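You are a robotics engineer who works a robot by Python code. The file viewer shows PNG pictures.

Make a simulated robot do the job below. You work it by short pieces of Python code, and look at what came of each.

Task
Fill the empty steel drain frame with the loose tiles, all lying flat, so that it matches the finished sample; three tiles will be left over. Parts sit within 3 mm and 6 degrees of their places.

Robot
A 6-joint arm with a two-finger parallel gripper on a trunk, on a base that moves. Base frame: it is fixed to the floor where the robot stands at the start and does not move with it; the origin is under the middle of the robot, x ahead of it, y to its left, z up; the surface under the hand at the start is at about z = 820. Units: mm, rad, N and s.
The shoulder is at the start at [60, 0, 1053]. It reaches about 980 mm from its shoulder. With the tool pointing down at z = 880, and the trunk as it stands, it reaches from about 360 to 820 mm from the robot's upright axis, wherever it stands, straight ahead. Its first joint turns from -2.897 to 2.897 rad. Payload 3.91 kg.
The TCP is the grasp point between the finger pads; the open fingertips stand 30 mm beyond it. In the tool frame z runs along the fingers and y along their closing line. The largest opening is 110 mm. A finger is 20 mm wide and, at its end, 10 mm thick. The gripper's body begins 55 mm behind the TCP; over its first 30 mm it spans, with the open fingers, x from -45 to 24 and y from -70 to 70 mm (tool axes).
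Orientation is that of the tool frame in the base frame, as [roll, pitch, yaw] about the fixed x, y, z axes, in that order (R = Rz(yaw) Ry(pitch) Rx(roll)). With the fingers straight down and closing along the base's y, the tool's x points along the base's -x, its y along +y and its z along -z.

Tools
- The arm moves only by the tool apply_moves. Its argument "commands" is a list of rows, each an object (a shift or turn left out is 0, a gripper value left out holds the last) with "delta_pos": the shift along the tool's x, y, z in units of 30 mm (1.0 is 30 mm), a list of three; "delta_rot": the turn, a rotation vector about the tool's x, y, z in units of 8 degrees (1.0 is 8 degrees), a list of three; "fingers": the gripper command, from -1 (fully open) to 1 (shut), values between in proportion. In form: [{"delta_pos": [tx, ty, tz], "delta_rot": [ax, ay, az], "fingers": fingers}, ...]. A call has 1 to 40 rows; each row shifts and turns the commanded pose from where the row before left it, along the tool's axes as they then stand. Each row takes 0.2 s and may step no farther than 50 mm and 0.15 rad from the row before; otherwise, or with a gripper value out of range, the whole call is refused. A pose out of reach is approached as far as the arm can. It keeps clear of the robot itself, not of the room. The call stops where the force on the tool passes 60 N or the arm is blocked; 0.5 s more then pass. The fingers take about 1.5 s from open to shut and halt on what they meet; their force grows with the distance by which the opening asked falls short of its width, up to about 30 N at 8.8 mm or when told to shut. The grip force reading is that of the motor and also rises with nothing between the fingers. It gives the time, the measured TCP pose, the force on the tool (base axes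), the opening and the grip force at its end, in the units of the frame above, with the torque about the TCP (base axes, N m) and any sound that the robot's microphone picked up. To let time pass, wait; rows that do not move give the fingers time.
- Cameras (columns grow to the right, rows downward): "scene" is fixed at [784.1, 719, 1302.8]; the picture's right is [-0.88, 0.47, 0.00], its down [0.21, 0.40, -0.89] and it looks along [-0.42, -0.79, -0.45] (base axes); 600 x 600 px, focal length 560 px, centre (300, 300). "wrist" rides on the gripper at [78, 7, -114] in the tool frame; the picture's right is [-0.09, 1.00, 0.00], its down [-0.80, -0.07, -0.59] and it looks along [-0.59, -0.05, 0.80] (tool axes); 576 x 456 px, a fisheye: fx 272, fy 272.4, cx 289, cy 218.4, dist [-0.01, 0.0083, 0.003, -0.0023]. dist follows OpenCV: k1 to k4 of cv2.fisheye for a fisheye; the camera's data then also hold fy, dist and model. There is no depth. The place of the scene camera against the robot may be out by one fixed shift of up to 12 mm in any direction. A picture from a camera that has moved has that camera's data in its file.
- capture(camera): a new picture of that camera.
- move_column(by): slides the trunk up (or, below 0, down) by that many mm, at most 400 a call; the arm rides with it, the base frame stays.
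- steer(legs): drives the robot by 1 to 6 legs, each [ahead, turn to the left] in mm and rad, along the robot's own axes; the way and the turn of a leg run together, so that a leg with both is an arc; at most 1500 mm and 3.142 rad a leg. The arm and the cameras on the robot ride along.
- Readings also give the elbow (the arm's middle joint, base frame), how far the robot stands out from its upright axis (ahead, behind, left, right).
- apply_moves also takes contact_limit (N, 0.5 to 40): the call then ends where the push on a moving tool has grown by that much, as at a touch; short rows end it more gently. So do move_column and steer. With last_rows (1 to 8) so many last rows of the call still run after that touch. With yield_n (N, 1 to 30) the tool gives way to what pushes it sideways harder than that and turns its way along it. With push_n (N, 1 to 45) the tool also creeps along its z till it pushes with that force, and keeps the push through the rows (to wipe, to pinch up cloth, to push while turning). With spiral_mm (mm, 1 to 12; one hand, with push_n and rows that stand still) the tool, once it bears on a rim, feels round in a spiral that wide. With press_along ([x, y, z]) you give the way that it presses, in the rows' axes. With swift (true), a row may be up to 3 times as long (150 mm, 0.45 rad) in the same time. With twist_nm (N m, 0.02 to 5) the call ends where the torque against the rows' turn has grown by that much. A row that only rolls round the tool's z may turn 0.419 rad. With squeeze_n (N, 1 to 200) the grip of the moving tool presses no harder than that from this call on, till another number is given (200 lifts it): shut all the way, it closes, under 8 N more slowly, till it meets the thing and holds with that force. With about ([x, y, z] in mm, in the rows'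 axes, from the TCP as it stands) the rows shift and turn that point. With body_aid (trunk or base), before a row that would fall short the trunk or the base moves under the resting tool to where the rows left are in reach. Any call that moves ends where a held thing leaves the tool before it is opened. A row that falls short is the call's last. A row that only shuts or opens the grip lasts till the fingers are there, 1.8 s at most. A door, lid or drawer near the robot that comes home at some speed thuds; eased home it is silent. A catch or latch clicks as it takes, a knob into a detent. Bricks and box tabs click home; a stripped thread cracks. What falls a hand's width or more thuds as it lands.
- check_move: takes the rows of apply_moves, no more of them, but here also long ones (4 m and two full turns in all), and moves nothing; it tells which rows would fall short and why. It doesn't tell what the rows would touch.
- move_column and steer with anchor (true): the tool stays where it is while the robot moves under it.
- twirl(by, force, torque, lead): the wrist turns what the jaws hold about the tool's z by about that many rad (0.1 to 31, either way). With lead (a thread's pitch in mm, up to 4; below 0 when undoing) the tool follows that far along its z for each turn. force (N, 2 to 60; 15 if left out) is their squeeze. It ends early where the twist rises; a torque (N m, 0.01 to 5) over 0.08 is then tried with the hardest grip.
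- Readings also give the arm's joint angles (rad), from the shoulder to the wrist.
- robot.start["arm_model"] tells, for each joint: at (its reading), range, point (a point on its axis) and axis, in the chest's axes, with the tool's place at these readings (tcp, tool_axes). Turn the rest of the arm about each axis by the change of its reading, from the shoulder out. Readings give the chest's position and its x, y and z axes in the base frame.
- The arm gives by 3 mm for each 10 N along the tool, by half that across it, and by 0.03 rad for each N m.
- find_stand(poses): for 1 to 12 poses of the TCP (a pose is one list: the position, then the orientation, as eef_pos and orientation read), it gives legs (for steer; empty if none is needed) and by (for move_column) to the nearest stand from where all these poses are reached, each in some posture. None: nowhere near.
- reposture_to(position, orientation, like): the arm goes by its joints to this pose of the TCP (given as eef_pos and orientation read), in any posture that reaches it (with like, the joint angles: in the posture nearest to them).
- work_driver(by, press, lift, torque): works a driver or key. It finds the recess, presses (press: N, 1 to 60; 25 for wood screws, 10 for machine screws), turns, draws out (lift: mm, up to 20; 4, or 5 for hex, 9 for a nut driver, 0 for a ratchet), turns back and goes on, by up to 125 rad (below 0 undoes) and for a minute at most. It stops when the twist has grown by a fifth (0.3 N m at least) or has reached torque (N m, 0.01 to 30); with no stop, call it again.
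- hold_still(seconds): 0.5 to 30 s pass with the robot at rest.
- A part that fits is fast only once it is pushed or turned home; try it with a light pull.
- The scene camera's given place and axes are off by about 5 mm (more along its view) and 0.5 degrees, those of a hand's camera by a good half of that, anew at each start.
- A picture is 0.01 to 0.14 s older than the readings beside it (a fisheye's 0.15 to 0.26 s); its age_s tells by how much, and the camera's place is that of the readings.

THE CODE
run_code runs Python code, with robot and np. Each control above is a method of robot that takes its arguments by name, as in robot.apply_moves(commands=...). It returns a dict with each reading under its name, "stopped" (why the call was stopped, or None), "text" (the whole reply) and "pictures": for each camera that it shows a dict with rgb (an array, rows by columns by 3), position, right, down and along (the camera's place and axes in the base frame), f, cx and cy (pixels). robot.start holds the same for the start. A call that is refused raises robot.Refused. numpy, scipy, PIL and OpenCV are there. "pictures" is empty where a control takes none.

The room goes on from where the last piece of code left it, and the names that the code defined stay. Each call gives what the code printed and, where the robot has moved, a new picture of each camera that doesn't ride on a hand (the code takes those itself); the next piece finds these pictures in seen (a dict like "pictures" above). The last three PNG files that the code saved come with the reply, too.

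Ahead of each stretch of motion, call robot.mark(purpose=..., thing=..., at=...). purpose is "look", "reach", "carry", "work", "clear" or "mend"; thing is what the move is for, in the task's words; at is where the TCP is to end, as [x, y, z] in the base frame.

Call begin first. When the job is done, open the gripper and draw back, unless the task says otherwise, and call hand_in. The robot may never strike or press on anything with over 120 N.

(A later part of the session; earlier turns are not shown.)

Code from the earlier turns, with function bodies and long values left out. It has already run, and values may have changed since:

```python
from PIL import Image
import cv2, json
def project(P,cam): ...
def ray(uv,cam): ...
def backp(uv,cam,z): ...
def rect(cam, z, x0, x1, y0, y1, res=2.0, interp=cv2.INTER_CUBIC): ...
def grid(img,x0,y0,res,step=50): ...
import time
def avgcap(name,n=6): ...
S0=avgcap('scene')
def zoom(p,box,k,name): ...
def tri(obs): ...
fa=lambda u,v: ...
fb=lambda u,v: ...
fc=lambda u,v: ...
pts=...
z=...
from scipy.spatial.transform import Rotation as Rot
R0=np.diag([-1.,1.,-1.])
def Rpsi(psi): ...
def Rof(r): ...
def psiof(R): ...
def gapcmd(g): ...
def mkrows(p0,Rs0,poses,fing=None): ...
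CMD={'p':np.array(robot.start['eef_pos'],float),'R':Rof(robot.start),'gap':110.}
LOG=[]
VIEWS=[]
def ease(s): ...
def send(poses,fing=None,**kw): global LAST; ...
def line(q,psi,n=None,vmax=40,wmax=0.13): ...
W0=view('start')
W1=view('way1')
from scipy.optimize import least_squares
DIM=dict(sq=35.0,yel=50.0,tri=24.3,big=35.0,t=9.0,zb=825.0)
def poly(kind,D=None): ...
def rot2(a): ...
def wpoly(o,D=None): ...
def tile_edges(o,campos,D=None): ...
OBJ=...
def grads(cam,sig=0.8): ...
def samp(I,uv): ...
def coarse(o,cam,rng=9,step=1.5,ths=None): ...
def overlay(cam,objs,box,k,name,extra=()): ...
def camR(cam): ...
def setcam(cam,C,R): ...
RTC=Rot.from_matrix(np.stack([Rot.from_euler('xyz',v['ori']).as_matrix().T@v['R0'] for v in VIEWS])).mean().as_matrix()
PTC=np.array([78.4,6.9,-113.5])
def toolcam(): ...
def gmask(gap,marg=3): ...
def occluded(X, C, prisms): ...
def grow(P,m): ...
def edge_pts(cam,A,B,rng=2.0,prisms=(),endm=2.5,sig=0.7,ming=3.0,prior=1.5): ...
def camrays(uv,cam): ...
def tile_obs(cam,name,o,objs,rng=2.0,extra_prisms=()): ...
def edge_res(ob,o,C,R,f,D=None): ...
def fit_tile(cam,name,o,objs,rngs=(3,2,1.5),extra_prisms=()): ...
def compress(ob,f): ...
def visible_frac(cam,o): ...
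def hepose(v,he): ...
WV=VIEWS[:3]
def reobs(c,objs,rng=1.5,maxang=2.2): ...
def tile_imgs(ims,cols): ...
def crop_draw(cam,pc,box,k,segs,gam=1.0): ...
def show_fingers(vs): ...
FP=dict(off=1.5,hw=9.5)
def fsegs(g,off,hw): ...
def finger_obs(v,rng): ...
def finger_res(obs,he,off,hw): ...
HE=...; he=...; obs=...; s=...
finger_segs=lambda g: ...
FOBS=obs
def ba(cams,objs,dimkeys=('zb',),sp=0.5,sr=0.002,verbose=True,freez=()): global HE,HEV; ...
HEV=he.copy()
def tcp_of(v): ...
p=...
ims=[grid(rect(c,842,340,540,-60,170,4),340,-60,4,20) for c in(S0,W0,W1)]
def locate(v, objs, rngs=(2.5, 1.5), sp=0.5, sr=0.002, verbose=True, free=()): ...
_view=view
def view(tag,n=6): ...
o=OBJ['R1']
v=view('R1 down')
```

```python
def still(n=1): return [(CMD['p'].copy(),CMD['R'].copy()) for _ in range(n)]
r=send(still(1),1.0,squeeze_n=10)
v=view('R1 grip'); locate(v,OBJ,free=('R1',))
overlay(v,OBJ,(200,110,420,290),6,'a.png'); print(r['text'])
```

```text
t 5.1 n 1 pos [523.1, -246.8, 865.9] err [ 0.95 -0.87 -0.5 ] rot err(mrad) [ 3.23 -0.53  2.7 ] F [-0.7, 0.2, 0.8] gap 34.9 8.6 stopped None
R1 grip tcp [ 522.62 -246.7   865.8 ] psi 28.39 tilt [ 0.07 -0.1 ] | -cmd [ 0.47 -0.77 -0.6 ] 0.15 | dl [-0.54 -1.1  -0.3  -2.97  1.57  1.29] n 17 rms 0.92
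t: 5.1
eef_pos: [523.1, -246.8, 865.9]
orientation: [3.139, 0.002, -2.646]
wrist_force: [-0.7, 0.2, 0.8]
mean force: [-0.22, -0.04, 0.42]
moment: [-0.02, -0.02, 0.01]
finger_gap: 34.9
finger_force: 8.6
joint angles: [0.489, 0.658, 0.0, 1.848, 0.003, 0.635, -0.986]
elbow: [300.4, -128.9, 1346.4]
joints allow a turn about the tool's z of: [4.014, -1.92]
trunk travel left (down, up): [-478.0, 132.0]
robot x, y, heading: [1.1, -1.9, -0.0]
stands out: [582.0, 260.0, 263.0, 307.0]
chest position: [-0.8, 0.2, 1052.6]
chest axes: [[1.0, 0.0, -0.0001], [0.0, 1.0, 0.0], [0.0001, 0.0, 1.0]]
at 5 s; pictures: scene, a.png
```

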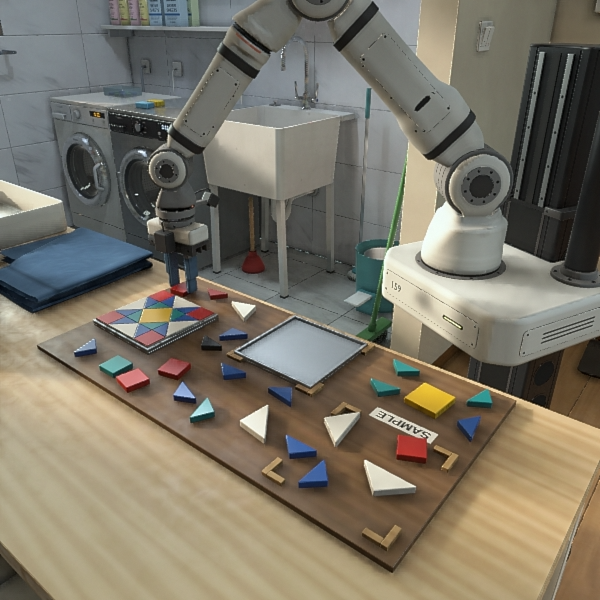

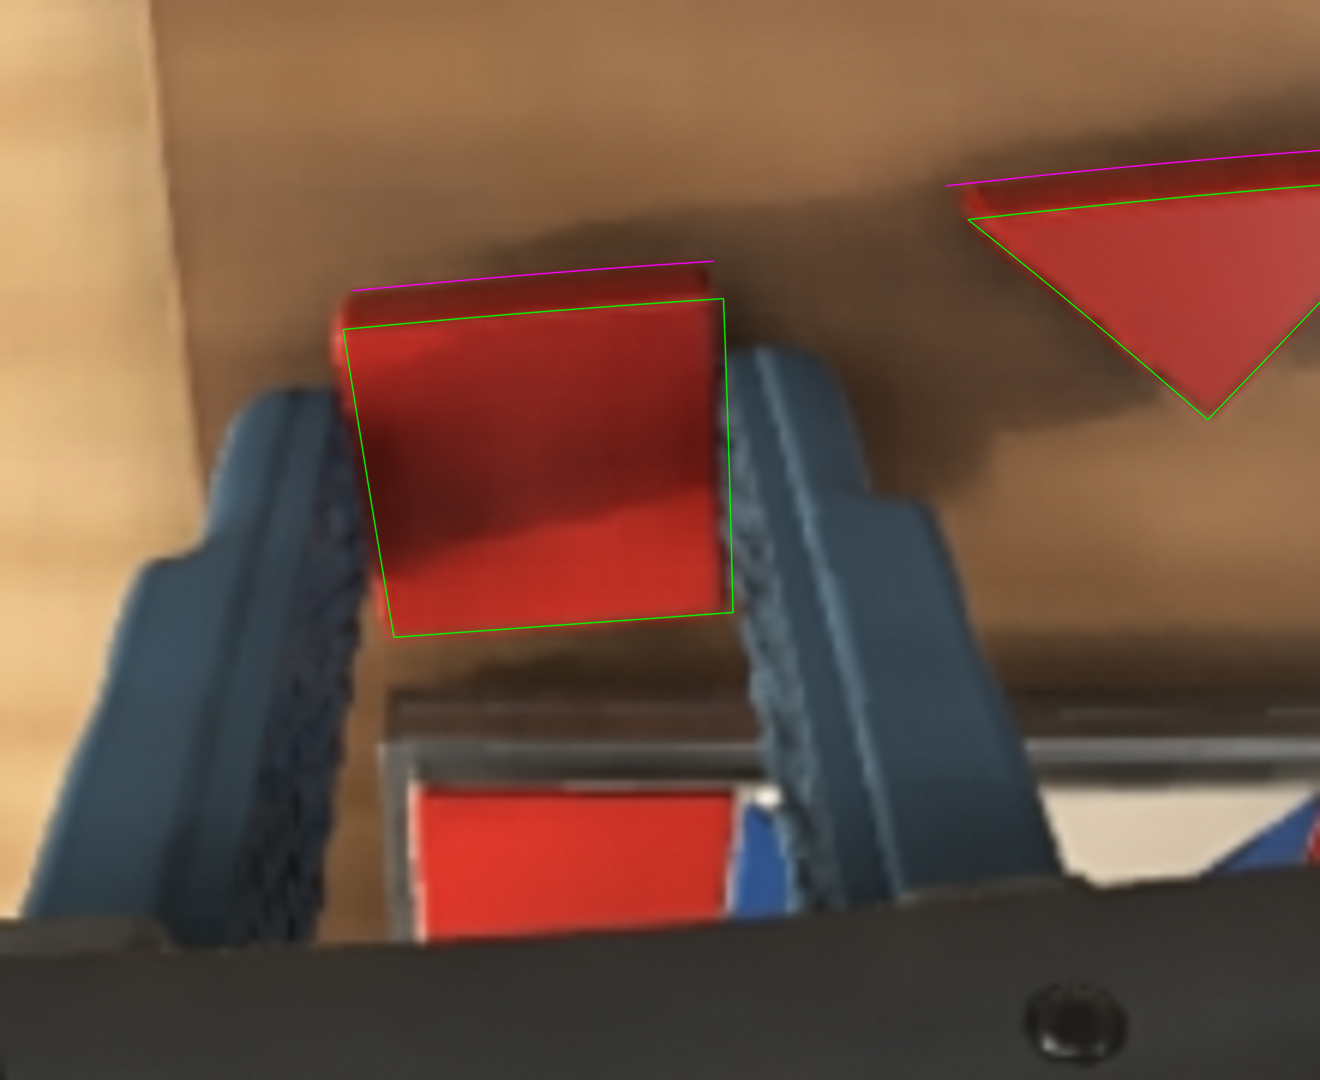

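```python
def wrap(a): return (a+np.pi)%(2*np.pi)-np.pi
PSI=psiof(CMD['R'])
def arc(q,psi,up=9.,ztop=None,vmax=42,wmax=0.135,nmin=5):
    p=CMD['p'].copy(); a=psiof(CMD['R']); a=PSI+wrap(a-PSI); q=np.array(q,float); poses=[]
    if up>0: p=p+[0,0,up]; poses.append((p.copy(),CMD['R'].copy()))
    L=np.linalg.norm((q-p)[:2]); ztop=max(p[2],q[2])+min(24,8+L*.06) if ztop is None else ztop
    n=int(max(nmin,np.ceil(1.5*L/vmax),np.ceil(1.5*abs(psi-a)/wmax)))
    B=np.array([p,[p[0],p[1],ztop+(ztop-p[2])*.3],[q[0],q[1],ztop],q])
    for i in range(n):
        s=(i+1)/n; w=np.array([(1-s)**3,3*s*(1-s)**2,3*s*s*(1-s),s**3]); poses.append((w@B,Rpsi(a+(psi-a)*ease(s))))
    return poses
FR=dict(x=423.5,y=52.5,th=np.radians(23.2),ho=75.5,hi=72.7,zr=841.,zf=837.)
def f2w(u,v): return np.array([FR['x'],FR['y']])+rot2(FR['th'])@[u,v]
def w2f(p): return rot2(-FR['th'])@(np.asarray(p)[:2]-[FR['x'],FR['y']])
VG=VIEWS[-1]
q=f2w(53,-53); print(q)
robot.mark(purpose='carry',thing='red square tile',at=[q[0],q[1],872])
r=send(arc((q[0],q[1],886),FR['th'])); PSI=FR['th']
v=view('R1 over'); r1=OBJ.pop('R1'); locate(v,OBJ)
Image.fromarray(v['rgb']).resize((1152,912),Image.BICUBIC).save('w.png'); zoom(v,(200,110,420,290),6,'c.png')
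```

```text
[493.09  24.66]
t 7.7 n 11 pos [494.3, 24.4, 884.4] err [ 1.21 -0.26 -1.6 ] rot err(mrad) [-1.32 -6.01  4.67] F [-0.7, 0.0, -0.8] gap 34.8 9.2 stopped None
R1 over tcp [494.25  22.5  883.87] psi 23.44 tilt [ 1.26 -4.76] | -cmd [ 1.15 -2.16 -2.13] 0.24 | dl [-0.68 -2.02  0.39 -3.03  3.45  0.71] n 33 rms 1.46
at 8 s; pictures: scene, w.png, c.png
```

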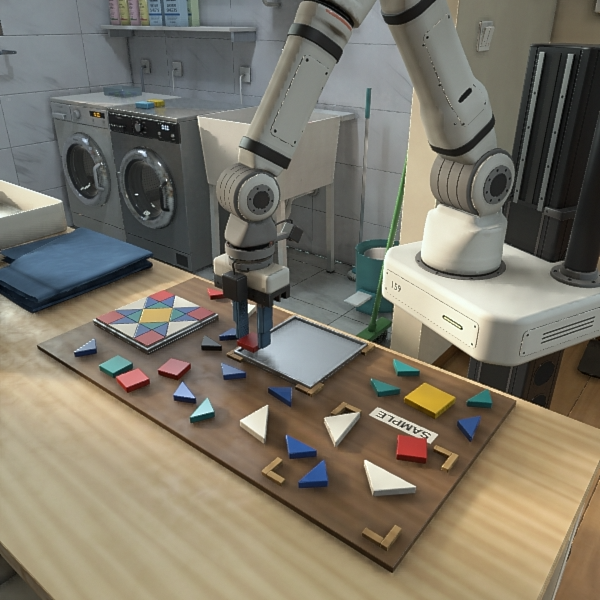

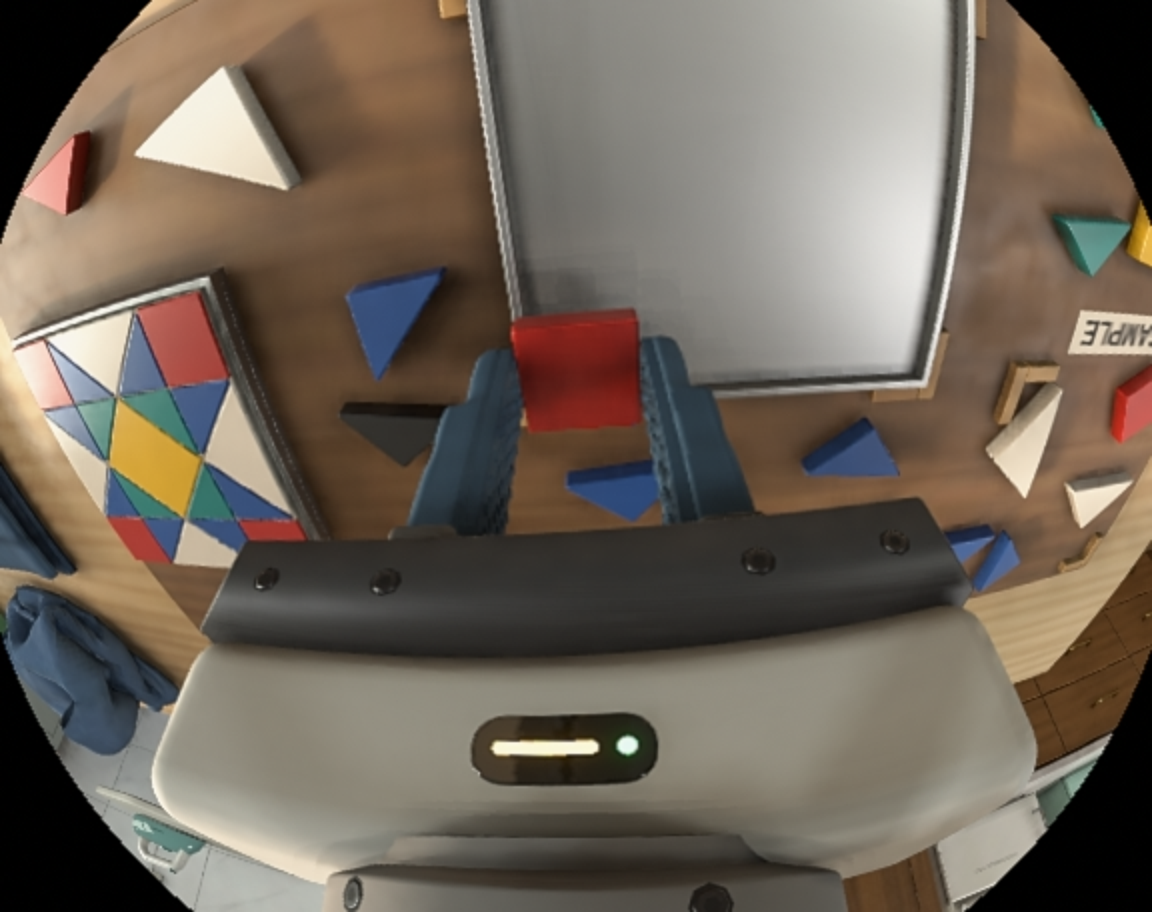

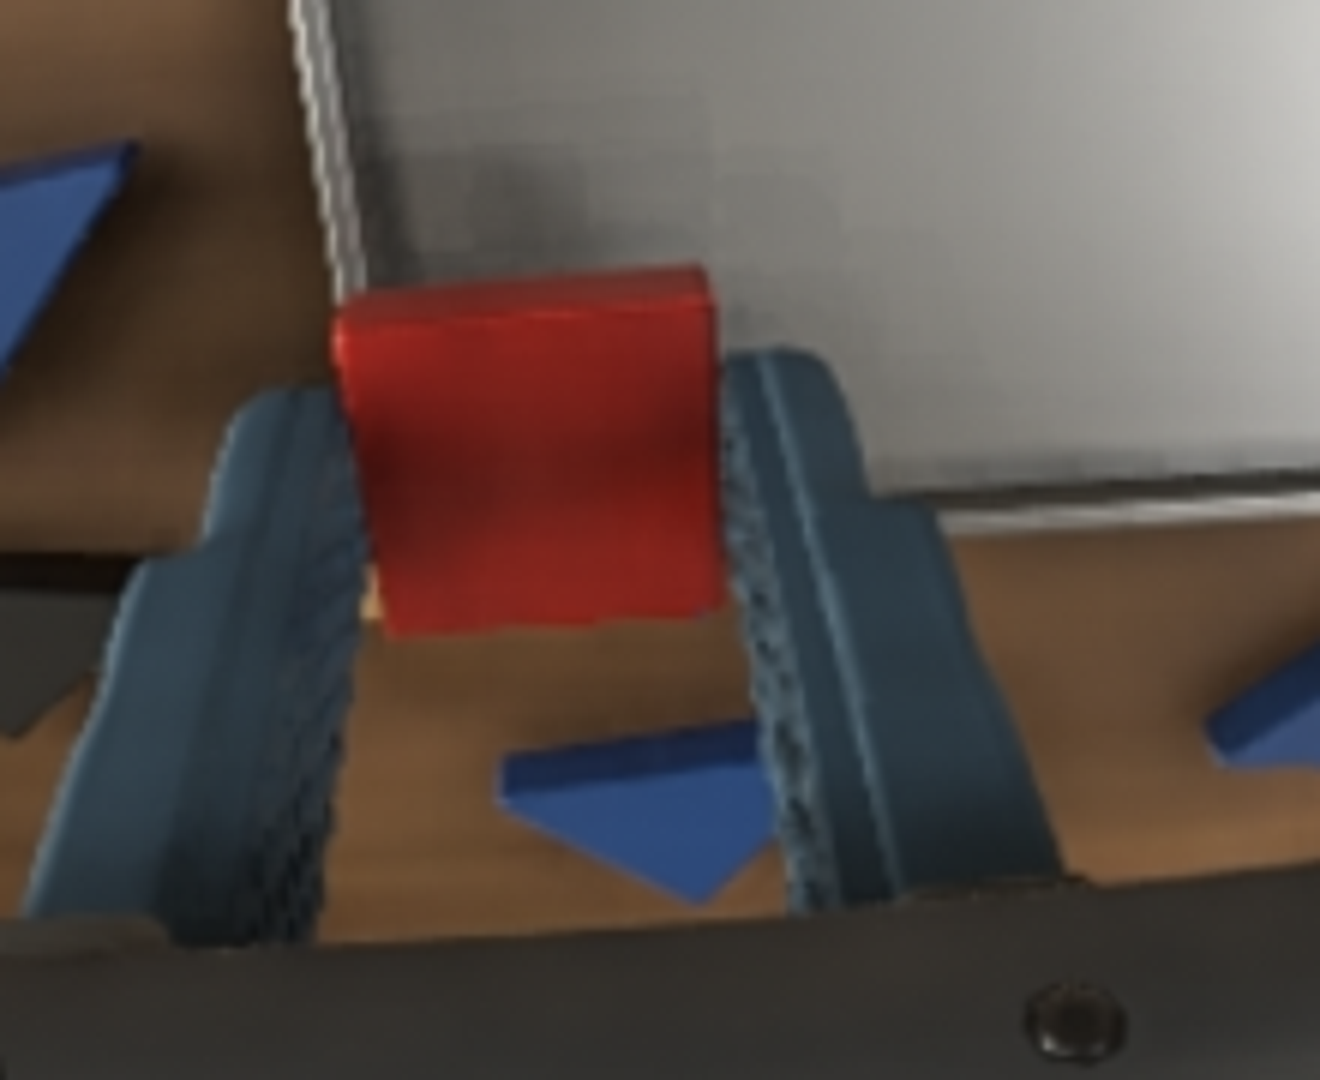

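```python
DIM.update(ho=75.5,hi=72.7,zr=841.,zf=837.)
ALL=dict(OBJ); ALL['R1']=r1      # every placement of a tile that any picture has seen
ALL['F']=dict(k='frame',x=FR['x'],y=FR['y'],th=FR['th'])
SQ=np.array([[-1,-1],[1,-1],[1,1],[-1,1]],float)
def ldef(k,i,w,zk):
    # local edge as (size key, unit A, unit B, z key, adds thickness)
    if k=='frame':
        sk,z={'out':('ho','zr'),'in':('hi','zr'),'floor':('hi','zf')}[w]; return sk,SQ[i],SQ[(i+1)%4],z,0.
    P=poly(k,{k:1.}); return k,P[i],P[(i+1)%len(P)],zk,1. if w=='top' else 0.
def ba(cams,dimkeys=('zb',),sp=0.7,sr=0.0025,verbose=True,fixhe=False,fixed=(),nfev=30,soft=None):
    global HEV,HE
    keys=list(DIM); names=sorted({b['name'] for c in cams for b in c['obs']})
    x0=list(HEV)+[FP['off'],FP['hw']]+[DIM[k] for k in keys]; iv=len(x0)
    for c in cams: x0+=list(c.get('dl',np.zeros(6)))
    io=len(x0)
    for n in names: x0+=[ALL[n]['x'],ALL[n]['y'],ALL[n]['th']]
    x0=np.array(x0,float); free=np.ones(len(x0),bool); free[8:iv]=[k in dimkeys for k in keys]
    if fixhe: free[:8]=False
    for i,n in enumerate(names):
        if n in fixed: free[io+3*i:io+3*i+3]=False
    ob=[(j,b) for j,c in enumerate(cams) for b in c['obs']]
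    cj=np.array([j for j,b in ob]); oi=np.array([names.index(b['name']) for j,b in ob]); L=[ldef(ALL[b['name']]['k'],b['i'],b['w'],ALL[b['name']].get('zk','zb')) for j,b in ob]
    sk=np.array([keys.index(l[0]) for l in L]); UA=np.array([l[1] for l in L]); UB=np.array([l[2] for l in L]); zk=np.array([keys.index(l[3]) for l in L]); at=np.array([l[4] for l in L])
    rays=np.array([b['rays'] for j,b in ob]); wt=np.array([cams[j]['f']/b['sig'] for j,b in ob]); isw=np.array(['model' in c for c in cams])
    C0=np.array([c['C0'] for c in cams]); RR=np.array([c['R0'] for c in cams]); ps=np.where(isw[:,None],[sp]*3+[sr]*3,[10]*3+[.01]*3)
    def poses(x):
        d=x[iv:io].reshape(-1,6); C=C0+np.where(isw[:,None],RR@x[:3],0)+d[:,:3]
        R=np.where(isw[:,None,None],RR@Rot.from_rotvec(x[3:6]).as_matrix(),RR); return C,Rot.from_rotvec(d[:,3:]).as_matrix()@R
    def eres(x):
        C,R=poses(x); D=x[8:iv]; O=x[io:].reshape(-1,3)[oi]; c,s=np.cos(O[:,2]),np.sin(O[:,2]); z=D[zk]+at*D[keys.index('t')]
        W=lambda U:np.stack([O[:,0]+D[sk]*(c*U[:,0]-s*U[:,1]),O[:,1]+D[sk]*(s*U[:,0]+c*U[:,1]),z],1)-C[cj]
        n=np.cross(W(UA),W(UB)); n/=np.linalg.norm(n,axis=1)[:,None]; nc=np.einsum('nji,nj->ni',R[cj],n)
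        return np.einsum('nki,ni->nk',rays,nc)*wt[:,None]
    scale=np.r_[[1,1,1,.003,.003,.003,1,1],np.ones(iv-8),np.tile([1,1,1,.003,.003,.003],len(cams)),np.tile([1,1,.02],len(names))]
    pw=np.r_[1/np.array([3,3,3,.005,.005,.005]),0,0,np.full(iv-8,.2),1/ps.ravel(),np.tile([.1,.1,2],len(names))]; pm=x0.copy(); pm[:6]=0; pm[iv:io]=0
    for i,n in enumerate(names):
        if soft and n in soft: pw[io+3*i:io+3*i+3]=1/np.array(soft[n])
    x=x0.copy(); rows=np.arange(len(ob))
    for it in range(nfev):
        e=eres(x); J=np.zeros((len(ob),2,len(x)))
        for k in range(iv):
            if free[k] and k not in(6,7): y=x.copy(); h=scale[k]*1e-4; y[k]+=h; J[:,:,k]=(eres(y)-e)/h
        for k in range(6): y=x.copy(); h=scale[iv+k]*1e-4; y[iv+k:io:6]+=h; J[rows,:,iv+6*cj+k]=(eres(y)-e)/h
        for k in range(3): y=x.copy(); h=scale[io+k]*1e-4; y[io+k::3]+=h; J[rows,:,io+3*oi+k]=(eres(y)-e)/h
        J=J.reshape(-1,len(x)); e=e.ravel(); w=1/(1+(e/1.5)**2)**(.5 if it<4 else 1)
        H=(J*w[:,None]).T@J+np.diag(pw**2); g=J.T@(w*e)+pw**2*(x-pm)
        if not fixhe:
            ff=lambda y:finger_res(FOBS,y[:6],y[6],y[7])/1.5
            f0=ff(x[:8]); Jf=np.stack([(ff(x[:8]+np.eye(8)[k]*scale[k]*1e-4)-f0)/(scale[k]*1e-4) for k in range(8)],1); wf=1/np.sqrt(1+f0**2)
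            H[:8,:8]+=(Jf*wf[:,None]).T@Jf; g[:8]+=Jf.T@(wf*f0)
        Hf=H[np.ix_(free,free)]; dx=-np.linalg.solve(Hf,g[free]); x[free]+=dx
        if it>4 and np.abs(dx/scale[free]).max()<.004: break
    HEV=x[:6].copy(); DIM.update(zip(keys,map(float,x[8:iv]))); FP.update(off=float(x[6]),hw=float(x[7]))
    HE=dict(p=PTC+RTC@HEV[:3],R=RTC@Rot.from_rotvec(HEV[3:]).as_matrix()); C,R=poses(x); e=eres(x)
    sd=np.zeros(len(x)); sd[free]=np.sqrt(np.diag(np.linalg.inv(Hf)))
    for j,c in enumerate(cams): c['dl']=x[iv+6*j:iv+6*j+6].copy(); setcam(c,C[j],R[j])
    for i,n in enumerate(names): ALL[n].update(x=float(x[io+3*i]),y=float(x[io+3*i+1]),th=float(x[io+3*i+2]),sd=sd[io+3*i:io+3*i+3])
    for (j,b),r_ in zip(ob,e): b['res']=r_*b['sig']
    FR.update({k:ALL['F'][k] for k in('x','y','th')})
    if verbose:
        print('rms %.2f med %.2f'%(np.sqrt(np.mean(e**2)),np.median(abs(e))),e.size,'it',it,'HE',HEV*[1,1,1,1e3,1e3,1e3],'sd',sd[:6]*[1,1,1,1e3,1e3,1e3],HE['p']); print({k:(round(DIM[k],2),round(float(sd[8+i]),2)) for i,k in enumerate(keys) if k in dimkeys},'F',np.array([FR['x'],FR['y'],np.degrees(FR['th'])]))
        if verbose>1:
            for c in cams: 
                if 'cmd' in c: p,Rt=tcp_of(c); print(c['tag'],'dl',c['dl']*[1,1,1,1e3,1e3,1e3],len(c['obs']),'tcp-cmd',p-c['cmd'],Rot.from_matrix(Rt@c['cmdR'].T).as_rotvec()*1e3,'eef-cmd',c['eef']-c['cmd'])
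def addmask(v,P3,marg=3):
    m=np.zeros((456,576),np.uint8); cv2.fillConvexPoly(m,cv2.convexHull(np.round(project(P3,toolcam())).astype(np.int32)),1)
    v['mask']=v['mask']|(cv2.dilate(m,np.ones((2*marg+1,)*2,np.uint8))>0)
for i,l in((1,0),(2,1)): VIEWS[i]['cmd']=LOG[l]['cmd']; VIEWS[i]['cmdR']=LOG[l]['R']
addmask(v,np.array([[a*18,b*18,z] for a,b in SQ for z in(25,35)]))
VG['obs']=[b for b in VG['obs'] if b['name']!='R1']
t0=time.time(); ba(VIEWS+[S0],verbose=2); reobs(v,OBJ); ba(VIEWS+[S0],verbose=2); print(time.time()-t0)
def frect(cam,z,u0,u1,v0,v1,res):
    us=u0+(np.arange(int((u1-u0)*res))+.5)/res; vs=v0+(np.arange(int((v1-v0)*res))+.5)/res
    U,V=np.meshgrid(us,vs,indexing='ij'); XY=np.stack([U,V],-1)@rot2(FR['th']).T+[FR['x'],FR['y']]
    uv=project(np.concatenate([XY,np.full(U.shape+(1,),z)],-1),cam).astype(np.float32)
    return cv2.remap(cam['rgbf'],uv[...,0],uv[...,1],cv2.INTER_CUBIC)
u8=lambda a:np.clip(a,0,255).astype(np.uint8)
Image.fromarray(grid(u8(frect(v,841,-90,90,-90,90,7)),-90,-90,7,10)).save('a.png')
```

```text
rms 1.08 med 0.49 520 it 18 HE [-0.2  -1.6   1.6   5.48 -0.34  4.81] sd [0.22 0.23 0.49 1.3  1.35 1.33] [  78.75    6.73 -111.26]
{'zb': (830.92, 0.56)} F [423.5  52.5  23.2]
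way1 dl [ 0.42  0.57  0.39 -1.49 -0.16 -2.78] 35 tcp-cmd [-0.14 -0.12 -0.27] [ 0.99 -2.91 -1.7 ] eef-cmd [ 0.5  0.1 -0.9]
red1 hover dl [ 0.42 -0.11 -0.25  0.78 -0.42  1.44] 22 tcp-cmd [ 0.74  0.46 -0.33] [ 1.42 -3.7  -1.95] eef-cmd [ 1.6 -0.2  0.6]
R1 down dl [-0.3  -0.27 -0.02 -0.8   1.66 -4.63] 18 tcp-cmd [ 0.63 -0.08 -0.38] [ 1.93 -1.17 -3.8 ] eef-cmd [ 0.75 -0.77 -0.6 ]
R1 grip dl [-0.2  -0.64 -0.31 -2.26  0.5   1.37] 13 tcp-cmd [ 0.93 -0.23 -0.51] [ 0.6  -1.14  2.64] eef-cmd [ 0.95 -0.87 -0.5 ]
R1 over dl [-0.4  -0.98  0.24 -2.21  1.15  1.52] 33 tcp-cmd [ 1.67 -0.96 -2.09] [-3.95 -3.56  5.03] eef-cmd [ 1.21 -0.26 -1.6 ]
rms 0.95 med 0.49 526 it 9 HE [-0.19 -1.62  1.64  5.33 -0.38  4.93] sd [0.22 0.23 0.48 1.3  1.35 1.33] [  78.74    6.74 -111.21]
{'zb': (830.85, 0.56)} F [423.5  52.5  23.2]
way1 dl [ 0.44  0.57  0.36 -1.35 -0.18 -2.74] 35 tcp-cmd [-0.11 -0.11 -0.29] [ 1.13 -2.93 -1.66] eef-cmd [ 0.5  0.1 -0.9]
red1 hover dl [ 0.45 -0.09 -0.27  0.8  -0.4   1.34] 22 tcp-cmd [ 0.77  0.48 -0.35] [ 1.44 -3.68 -2.06] eef-cmd [ 1.6 -0.2  0.6]
R1 down dl [-0.3  -0.24 -0.04 -0.82  1.55 -4.81] 18 tcp-cmd [ 0.65 -0.06 -0.39] [ 1.91 -1.28 -3.98] eef-cmd [ 0.75 -0.77 -0.6 ]
R1 grip dl [-0.19 -0.62 -0.34 -2.2   0.54  1.06] 13 tcp-cmd [ 0.94 -0.22 -0.55] [ 0.67 -1.1   2.33] eef-cmd [ 0.95 -0.87 -0.5 ]
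R1 over dl [-0.35 -0.88  0.29 -2.27  1.07  1.89] 36 tcp-cmd [ 1.71 -0.85 -2.04] [-4.   -3.64  5.4 ] eef-cmd [ 1.21 -0.26 -1.6 ]
0.3244144916534424
at 8 s; pictures: a.png
```

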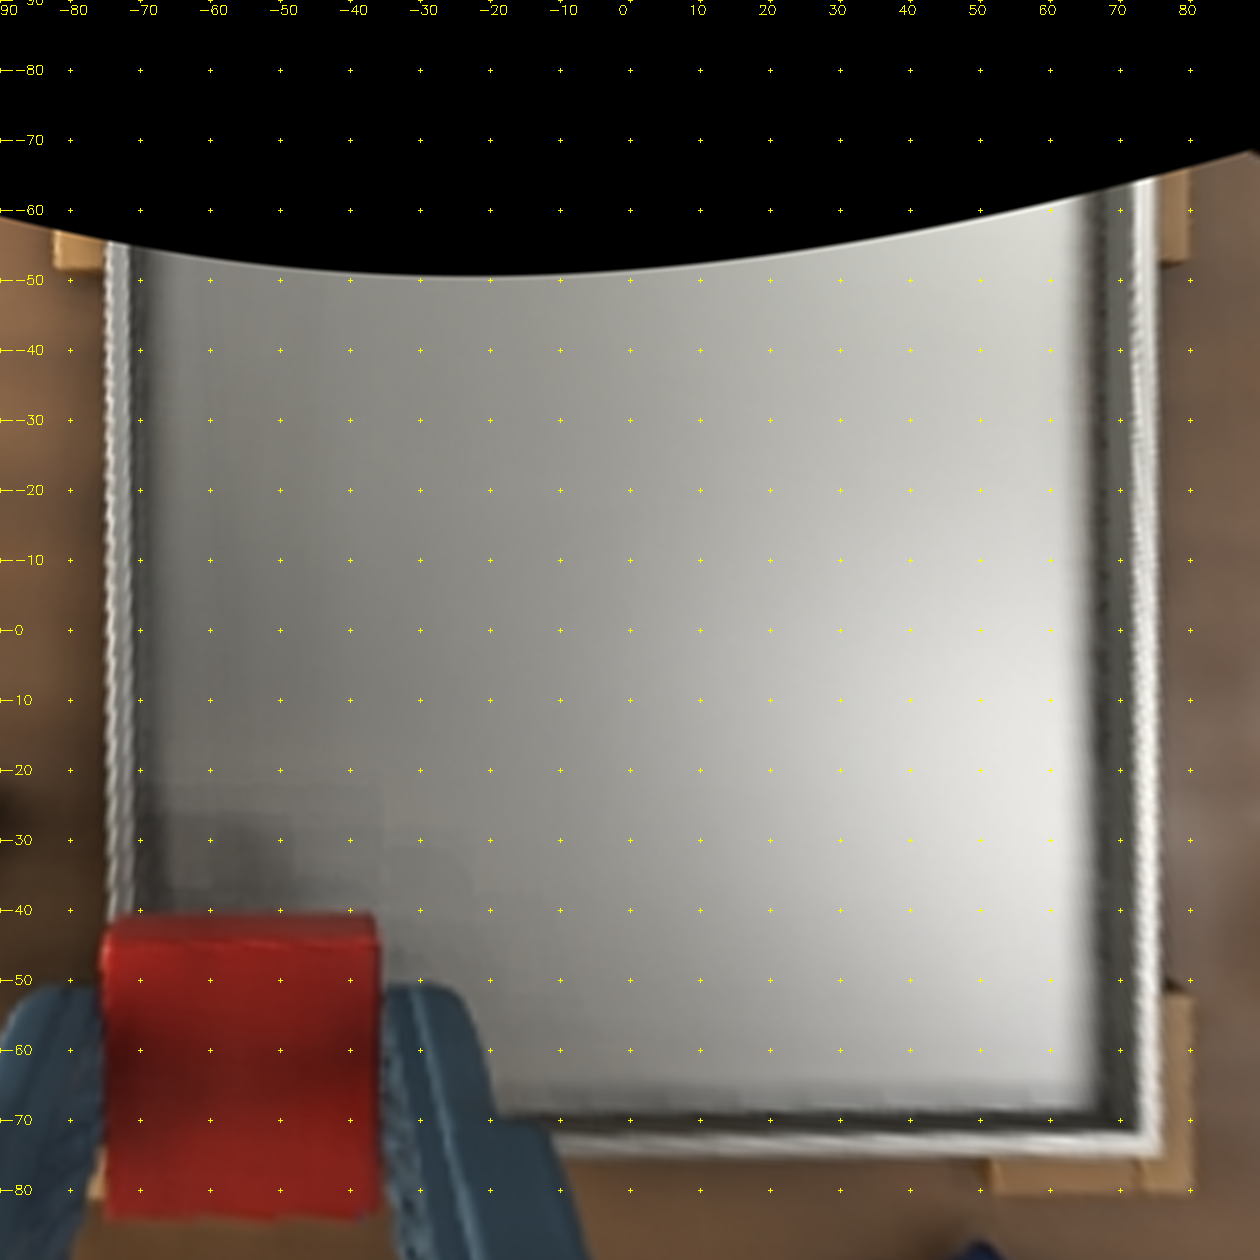

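```python
def oz(o): return o['z'] if 'z' in o else DIM[o.get('zk','zb')]
def prisms_of(objs,skip=None,m=1.0): return [(grow(wpoly(q),m),oz(q),oz(q)+DIM['t']+.5) for n,q in objs.items() if n!=skip]
def frame_obs(cam,objs,rng=1.5,kinds=('out','in','floor')):
    C=np.asarray(cam['position']); out=[]; pr=prisms_of(objs,m=1.2); c=w2f(C)
    for i in range(4):
        a,b=SQ[i],SQ[(i+1)%4]; n=(a+b)/2; side=c@n
        for w in kinds:
            h=DIM['ho' if w=='out' else 'hi']; z=DIM['zf' if w=='floor' else 'zr']
            if w in('in','floor') and side>h-12: continue
            if w=='floor' and (h-side)/(C[2]-z)<.4: continue
            for s0,s1 in((.03,.35),(.35,.65),(.65,.97)):
                A=np.r_[f2w(*((a+(b-a)*s0)*h)),z]; B=np.r_[f2w(*((a+(b-a)*s1)*h)),z]
                if np.linalg.norm((A+B)/2-C)>420 and 'model' in cam: continue
                uv,g=edge_pts(cam,A,B,rng,pr,endm=.5)
                if len(uv)>=10: 
                    o=compress(dict(name='F',i=i,w=w,inner=(w!='out' or side>h),uv=uv,g=g,rays=camrays(uv,cam)),cam['f']); o['sig']*=1.6; out.append(o)
    return out
def tile_edges(o,campos,D=None):
    D=D or DIM; P=wpoly(o,D); z0=oz(o); z1=z0+D['t']; E=[]
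    for i in range(len(P)):
        a,b=P[i],P[(i+1)%len(P)]; d=b-a; n=np.array([d[1],-d[0]])/np.linalg.norm(d); f=(campos[:2]-a)@n
        E.append((i,'top',np.r_[a,z1],np.r_[b,z1],f))
        if f>0: E.append((i,'bot',np.r_[a,z0],np.r_[b,z0],f))
    return E
for rng in(1.8,1.2):
    for c in(VIEWS[0],VIEWS[1],v,S0): c['obs']=[b for b in c['obs'] if b['name']!='F']+frame_obs(c,OBJ,rng)
    ba(VIEWS+[S0],('zb','ho','hi','zr','zf'))
for c in(VIEWS[0],VIEWS[1],v,S0): print([(b['i'],b['w'],round(b['res'].mean(),2)) for b in c['obs'] if b['name']=='F'])
import matplotlib; matplotlib.use('Agg'); import matplotlib.pyplot as plt
fig,ax=plt.subplots(3,1,figsize=(12,11)); z=DIM['zr']
p=frect(v,z,-20,30,-82,-62,10).mean((0,2)); ax[0].plot(82-(np.arange(200)+.5)/10,p)
p=frect(v,z,0,45,62,82,10).mean((0,2)); ax[1].plot(62+(np.arange(200)+.5)/10,p)
p=frect(v,z,62,82,0,40,10).mean((1,2)); ax[2].plot(62+(np.arange(200)+.5)/10,p)
for a in ax: a.set_xticks(range(62,83)); a.grid(); a.axvline(DIM['hi'],c='r'); a.axvline(DIM['ho'],c='r')
fig.savefig('a.png'); plt.close(fig)
```

```text
rms 1.49 med 0.48 656 it 11 HE [-0.13 -1.67  1.63  5.05 -0.73  4.87] sd [0.22 0.23 0.48 1.27 1.35 1.33] [  78.78    6.8  -111.2 ]
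{'zb': (830.8, 0.55), 'ho': (75.52, 0.11), 'hi': (72.44, 0.14), 'zr': (839.65, 0.56), 'zf': (839.12, 0.61)} F [423.87  53.24  23.5 ]
rms 0.97 med 0.46 656 it 10 HE [-0.12 -1.71  1.62  4.78 -0.83  4.9 ] sd [0.22 0.23 0.48 1.26 1.35 1.33] [  78.82    6.82 -111.19]
{'zb': (830.82, 0.55), 'ho': (75.52, 0.11), 'hi': (72.23, 0.12), 'zr': (839.58, 0.56), 'zf': (839.74, 0.58)} F [423.99  53.36  23.55]
[(0, 'out', np.float64(0.29)), (0, 'out', np.float64(0.37)), (0, 'out', np.float64(0.11)), (1, 'out', np.float64(-0.02)), (1, 'in', np.float64(-0.11)), (1, 'floor', np.float64(-0.16)), (3, 'out', np.float64(-0.21)), (3, 'out', np.float64(-0.08)), (3, 'out', np.float64(-0.14))]
[(0, 'out', np.float64(0.02)), (0, 'out', np.float64(-0.05)), (0, 'out', np.float64(0.0)), (1, 'out', np.float64(0.08)), (1, 'out', np.float64(0.11)), (1, 'in', np.float64(-0.12)), (1, 'in', np.float64(-0.09)), (1, 'floor', np.float64(-0.19)), (1, 'floor', np.float64(-0.16)), (3, 'out', np.float64(-0.16)), (3, 'out', np.float64(-0.22))]
[(0, 'out', np.float64(0.04)), (0, 'out', np.float64(0.22)), (0, 'out', np.float64(0.31)), (0, 'in', np.float64(-0.12)), (0, 'in', np.float64(-0.14)), (0, 'in', np.float64(-0.23)), (1, 'out', np.float64(-0.32)), (1, 'out', np.float64(-0.16)), (1, 'in', np.float64(0.17)), (1, 'in', np.float64(0.17)), (1, 'floor', np.float64(0.06)), (1, 'floor', np.float64(0.06)), (2, 'out', np.float64(-0.08)), (2, 'out', np.float64(-0.02)), (2, 'out', np.float64(0.09)), (2, 'in', np.float64(0.38)), (2, 'in', np.float64(0.09)), (2, 'in', np.float64(0.08)), (2, 'floor', np.float64(0.25)), (2, 'floor', np.float64(-0.05)), (2, 'floor', np.float64(-0.05))]
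[(0, 'out', np.float64(-1.27)), (0, 'out', np.float64(-1.33)), (0, 'out', np.float64(0.7)), (0, 'in', np.float64(-0.02)), (0, 'in', np.float64(-0.04)), (0, 'in', np.float64(-0.05)), (0, 'floor', np.float64(-0.09)), (0, 'floor', np.float64(-0.11)), (0, 'floor', np.float64(-0.12)), (1, 'out', np.float64(-0.05)), (1, 'out', np.float64(-0.02)), (1, 'out', np.float64(-0.05)), (2, 'out', np.float64(-0.06)), (2, 'out', np.float64(-0.05)), (2, 'out', np.float64(-0.03)), (3, 'out', np.float64(-0.82)), (3, 'out', np.float64(-0.95)), (3, 'out', np.float64(-1.01)), (3, 'in', np.float64(0.31)), (3, 'in', np.float64(0.16)), (3, 'in', np.float64(0.09)), (3, 'floor', np.float64(0.24)), (3, 'floor', np.float64(0.09)), (3, 'floor', np.float64(0.02))]
Traceback (most recent call last):
  File "code18", line 30, in <module>
    import matplotlib; matplotlib.use('Agg'); import matplotlib.pyplot as plt
    ^^^^^^^^^^^^^^^^^
ModuleNotFoundError: No module named 'matplotlib'
at 8 s; pictures: none, as the robot has not moved
```

```python
DIM['zf']=834.8
for c in(VIEWS[0],VIEWS[1],v,S0): c['obs']=[b for b in c['obs'] if b['name']!='F']+[b for b in frame_obs(c,OBJ,1.3,('out','in')) if not (c is S0 and b['w']=='out' and b['i'] in(0,3))]
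ba(VIEWS+[S0],('zb','ho','hi','zr'))
# sample: triangulate the yellow tile's corners again with the calibrated cameras
for k in('y1','y2','y3','y4','rimA','redtop_near','rtri3'):
    a,b=pts[k]; print(k,*tri([(fa(*a),S0),(fc(*b),VIEWS[0])]))
z=DIM['zr']; np.set_printoptions(precision=0,linewidth=220)
print('at   ',np.arange(64,79,.5)*10)
print('right',frect(v,z,-20,30,-78.75,-63.75,2).mean((0,2))[::-1]); print('left ',frect(v,z,0,45,63.75,78.75,2).mean((0,2))); print('far  ',frect(v,z,63.75,78.75,0,40,2).mean((1,2)))
np.set_printoptions(precision=2,linewidth=160)
# tile in hand
def fit_held(v,k,o0,ztop,rngs=(2.,1.3),freez=False,verbose=True):
    # in a frame riding with the tool: X=-x_tool, Y=y_tool, Z=-z_tool (origin TCP)
    c=dict(v); setcam(c,R0@HE['p'],R0@HE['R']); c['mask']=gmask(v['gap']+3.5,0); o=dict(o0,k=k,z=ztop-DIM['t']); C=c['position']; R=camR(c)
    for rng in rngs:
        obs=[compress(b,272) for b in tile_obs(c,'h',o,{},rng)]; x0=np.array([o['x'],o['y'],o['th'],o['z']])
        fun=lambda x:np.concatenate([edge_res(b,dict(o,x=x[0],y=x[1],th=x[2],z=x[3]),C,R,272)/b['sig'] for b in obs]+[(x-x0)/[3,3,.1,3 if freez else .001]])
        s=least_squares(fun,x0,loss='soft_l1',f_scale=1.5,x_scale=[1,1,.02,1]); o.update(x=s.x[0],y=s.x[1],th=s.x[2],z=s.x[3])
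    if verbose: print('held',np.array([o['x'],o['y'],np.degrees(o['th']),o['z']+DIM['t']]),[(b['i'],b['w'],b['n'],round(float(edge_res(b,o,C,R,272).mean()),2)) for b in obs])
    return o,c
pg,Rg=tcp_of(VG); zt=DIM['zb']+9-pg[2]; print('top in hand',zt)
for vv in(VG,v):
    h,c=fit_held(vv,'sq',dict(x=0,y=0,th=0),zt); fit_held(vv,'sq',h,zt,freez=True)
overlay(c,{'h':h},(240,130,340,230),10,'a.png')
```

```text
rms 0.90 med 0.47 616 it 9 HE [-0.13 -1.67  1.62  5.03 -0.76  4.9 ] sd [0.22 0.23 0.49 1.27 1.35 1.33] [  78.79    6.8  -111.21]
{'zb': (830.81, 0.56), 'ho': (75.54, 0.11), 'hi': (72.21, 0.12), 'zr': (839.64, 0.57)} F [423.94  53.36  23.54]
y1 [ 567.27 -164.05  844.12] [0.25, 0.25]
y2 [ 585.93 -117.58  843.5 ] [0.57, 0.57]
y3 [ 633.32 -136.19  844.25] [0.05, 0.05]
y4 [ 613.96 -183.28  844.8 ] [0.2, 0.2]
rimA [ 502.72 -110.05  840.97] [0.25, 0.25]
redtop_near [ 529.33 -223.49  839.38] [0.14, 0.14]
rtri3 [ 488.92 -187.36  840.25] [0.49, 0.49]
at    [640. 645. 650. 655. 660. 665. 670. 675. 680. 685. 690. 695. 700. 705. 710. 715. 720. 725. 730. 735. 740. 745. 750. 755. 760. 765. 770. 775. 780. 785.]
right [105. 104. 102. 101.  99.  96.  92.  88.  83.  78.  72.  67.  68.  70.  66.  61.  89. 131. 138. 121. 119. 151. 181. 130.  67.  49.  53.  56.  57.  58.]
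left  [184. 171. 156. 137. 116.  94.  77.  66.  63.  66.  72.  75.  76.  74.  73.  82. 112. 157. 197. 223. 239. 239. 211. 161. 117.  99.  99. 102. 104. 104.]
far   [147. 143. 138. 133. 129. 125. 123. 122. 119. 108.  85.  61.  49.  47.  49.  56.  76. 109. 141. 152. 147. 137. 119.  95.  77.  67.  65.  66.  68.  69.]
top in hand -26.035004036834493
held [  0.25  -0.09   0.05 -26.03] [(0, 'top', 46, 0.14), (1, 'top', 51, 0.13), (2, 'top', 47, 0.21), (3, 'top', 58, 0.52), (3, 'bot', 55, -0.03)]
held [ -0.07  -0.02   0.14 -25.43] [(0, 'top', 46, 0.06), (1, 'top', 51, -0.0), (2, 'top', 47, 0.1), (3, 'top', 58, 0.44), (3, 'bot', 55, -0.14)]
held [  0.27   0.05   0.19 -26.03] [(0, 'top', 46, 0.22), (1, 'top', 51, -0.02), (2, 'top', 47, 0.43), (3, 'top', 58, 0.64), (3, 'bot', 55, -0.18)]
held [ -0.05   0.11   0.35 -25.44] [(0, 'top', 46, 0.13), (1, 'top', 51, -0.15), (2, 'top', 47, 0.25), (3, 'top', 58, 0.55), (3, 'bot', 55, -0.29)]
at 8 s; pictures: a.png
```

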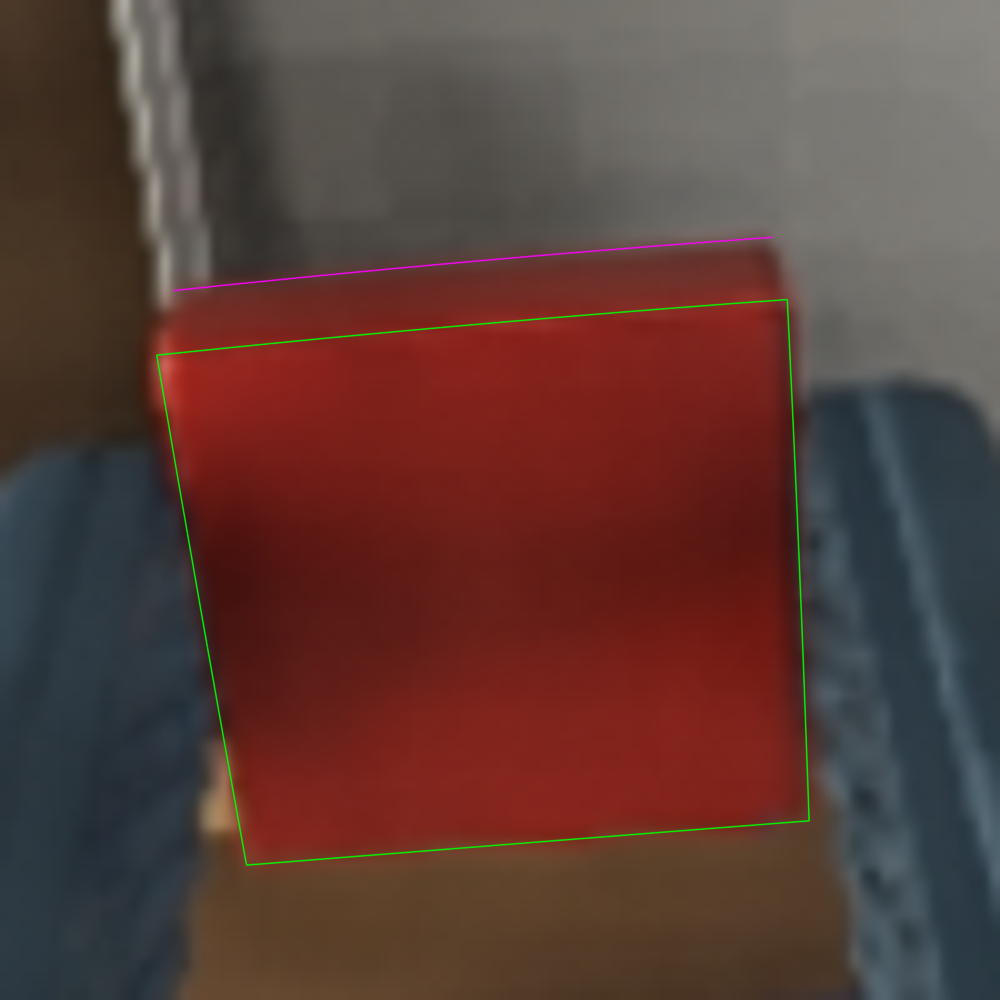

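```python
DIM['hi']=72.4
def held_world(v,h):
    p,R=tcp_of(v); H=R@R0; c=p+H@np.array([h['x'],h['y'],h['z']]); return c,psiof(R)+h['th']
def fstate(v,h):
    c,a=held_world(v,h); return np.r_[w2f(c),c[2]-DIM['zf'],np.degrees((a-FR['th']+np.pi/8)%(np.pi/4)-np.pi/8)]
def corr(v,h,u,vv,dz,dth=0.):
    # commanded pose that brings the held tile to frame coords (u,vv), bottom dz over the floor
    c,a=held_world(v,h); st=fstate(v,h); d=np.r_[f2w(u,vv),DIM['zf']+dz]-c
    return CMD['p']+d,psiof(CMD['R'])+np.radians(dth-st[3])
def locate(v,objs,rngs=(2.5,1.5),verbose=True,skip=(),sp=.8,sr=.003):
    v['mask']=gmask(v['gap']+3) if 'mask' not in v else v['mask']
    C0,Rr=hepose(v,HEV); d=v.get('dl',np.zeros(6)); setcam(v,C0+d[:3],Rot.from_rotvec(d[3:]).as_matrix()@Rr)
    for rng in rngs:
        reobs(v,objs,rng); v['obs']=[b for b in v['obs'] if b['name'] not in skip]+frame_obs(v,objs,min(rng,1.6),('out','in'))
        ba([v],(),sp=sp,sr=sr,verbose=False,fixhe=True,fixed=list(ALL))
    p,R=tcp_of(v); e=np.array([b['res']/b['sig'] for b in v['obs']])
    if verbose: print(v['tag'],'tcp',p,'| -cmd',p-v['cmd'],Rot.from_matrix(R@v['cmdR'].T).as_rotvec()*1e3,'| dl',v['dl']*[1,1,1,1e3,1e3,1e3],'n',len(v['obs']),'med %.2f'%np.median(abs(e)))
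    return p,R
def heldmask(v,h):
    v['mask']=gmask(v['gap']+3); P=grow(wpoly(h),1.); addmask(v,np.array([R0@np.r_[p,z] for p in P for z in(h['z'],h['z']+9)]),2)
H=dict(h,x=0.2,y=0.,th=np.radians(.1))
print('now',fstate(v,H))
q,psi=corr(v,H,54.0,-54.0,1.0)
r=send(line(q,psi,n=3),contact_limit=4)
v=view('R1 in'); heldmask(v,H); locate(v,OBJ); h2,c=fit_held(v,'sq',H,H['z']+9); print('now',fstate(v,H))
zoom(v,(200,110,420,290),6,'c.png')
```

```text
now [ 53.49 -55.64  14.03   0.07]
t 8.8 n 3 pos [494.3, 25.0, 871.1] err [ 1.39 -1.37 -1.87] rot err(mrad) [-0.29 -3.38 -2.14] F [0.2, 0.2, -0.1] gap 34.8 8.3 stopped None
R1 in tcp [494.14  25.29 871.79] | -cmd [ 1.23 -1.08 -1.18] [-1.58 -3.77 -1.98] | dl [-0.05  0.06 -0.05 -1.15  0.28  0.48] n 44 med 0.52
held [  0.32   0.15   0.43 -26.03] [(0, 'top', 46, 0.35), (1, 'top', 51, 0.07), (2, 'top', 47, 0.31), (3, 'top', 58, 0.57), (3, 'bot', 55, -0.11)]
now [ 53.44 -53.87   1.96  -0.42]
at 9 s; pictures: scene, c.png
```

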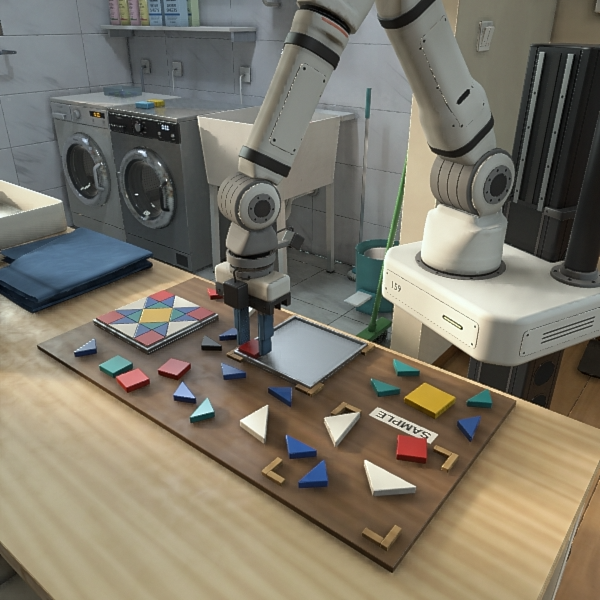

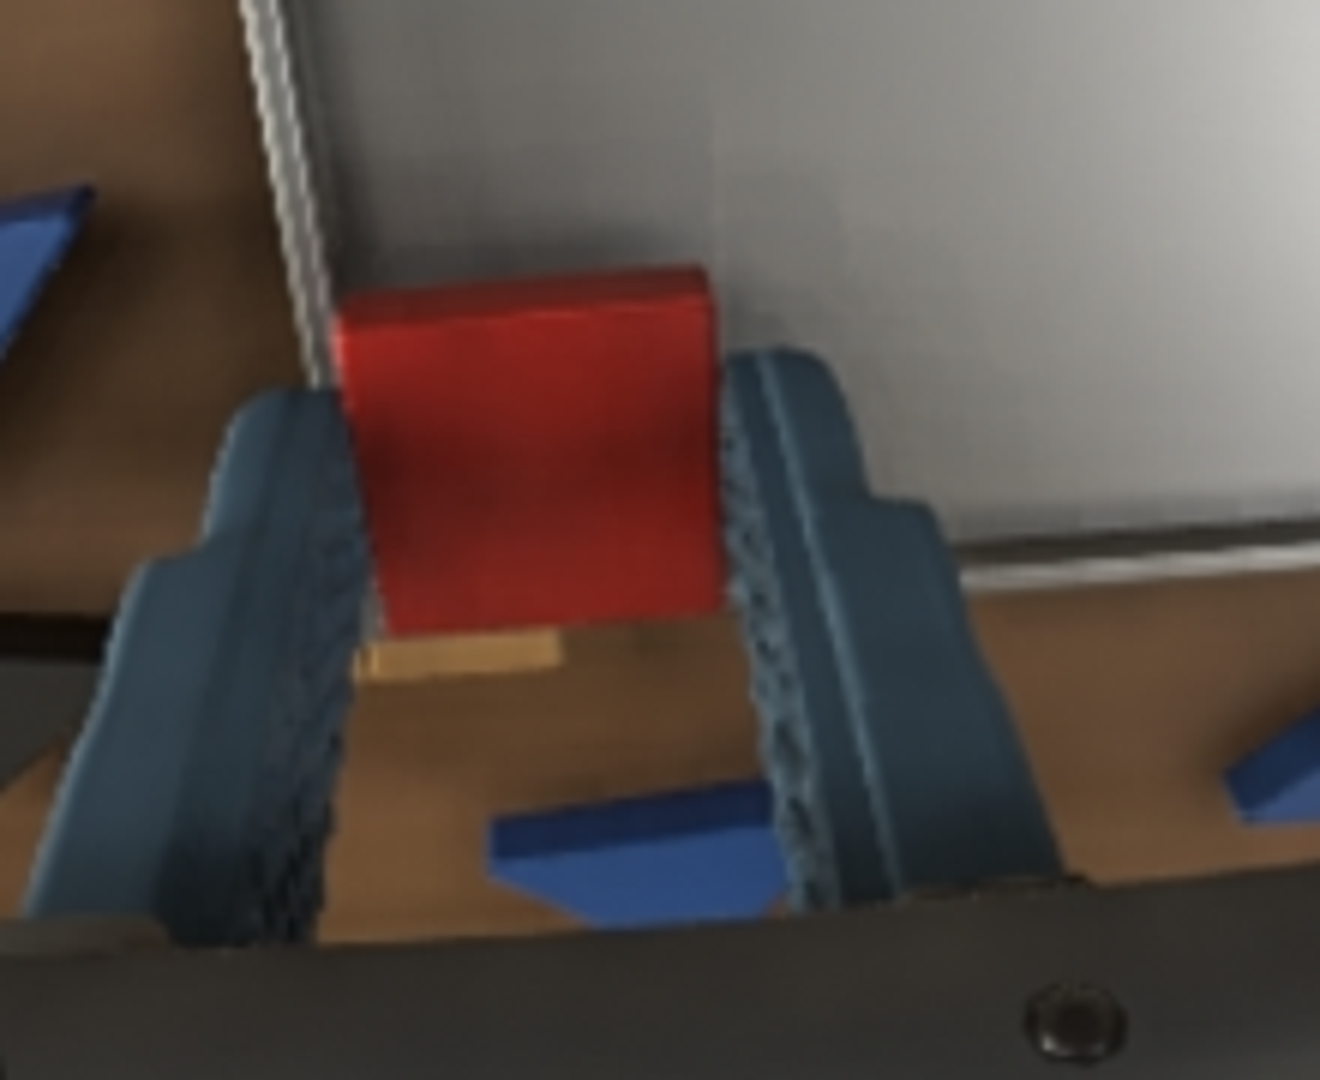

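```python
H=dict(H,th=np.radians(.2))
q,psi=corr(v,H,54.6,-54.6,0.7)
r=send(line(q,psi,n=2),contact_limit=3)
v=view('R1 in2'); heldmask(v,H); locate(v,OBJ); h2,c=fit_held(v,'sq',H,H['z']+9); print('now',fstate(v,H)); print(r['text'])
```

```text
t 9.5 n 2 pos [495.2, 26.1, 870.0] err [ 0.94 -0.06 -1.71] rot err(mrad) [-0.66 -2.47  1.32] F [0.7, 0.2, -0.4] gap 34.8 8.2 stopped None
R1 in2 tcp [494.43  25.8  871.02] | -cmd [ 0.17 -0.36 -0.69] [-1.42 -4.32 -7.2 ] | dl [-0.21  0.72 -0.26 -2.91 -1.23 -6.73] n 44 med 0.51
held [  0.32   0.14   0.33 -26.03] [(0, 'top', 45, 0.25), (1, 'top', 51, 0.07), (2, 'top', 47, 0.33), (3, 'top', 58, 0.6), (3, 'bot', 55, -0.1)]
now [ 53.93 -53.53   1.19  -0.3 ]
t: 9.5
eef_pos: [495.2, 26.1, 870.0]
orientation: [-3.14, 0.002, -2.731]
wrist_force: [0.7, 0.2, -0.4]
moment: [0.02, 0.04, -0.01]
finger_gap: 34.8
finger_force: 8.2
joint angles: [-0.059, 0.504, 0.0, 2.143, -0.002, 0.49, -0.349]
elbow: [284.8, 13.1, 1386.1]
joints allow a turn about the tool's z of: [3.316, -2.618]
trunk travel left (down, up): [-478.0, 132.0]
robot x, y, heading: [1.1, -1.9, -0.0]
stands out: [544.0, 260.0, 263.0, 263.0]
chest position: [-0.6, 0.3, 1052.6]
chest axes: [[1.0, 0.0, -0.0003], [0.0, 1.0, -0.0001], [0.0003, 0.0001, 1.0]]
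at 9 s; pictures: scene
```

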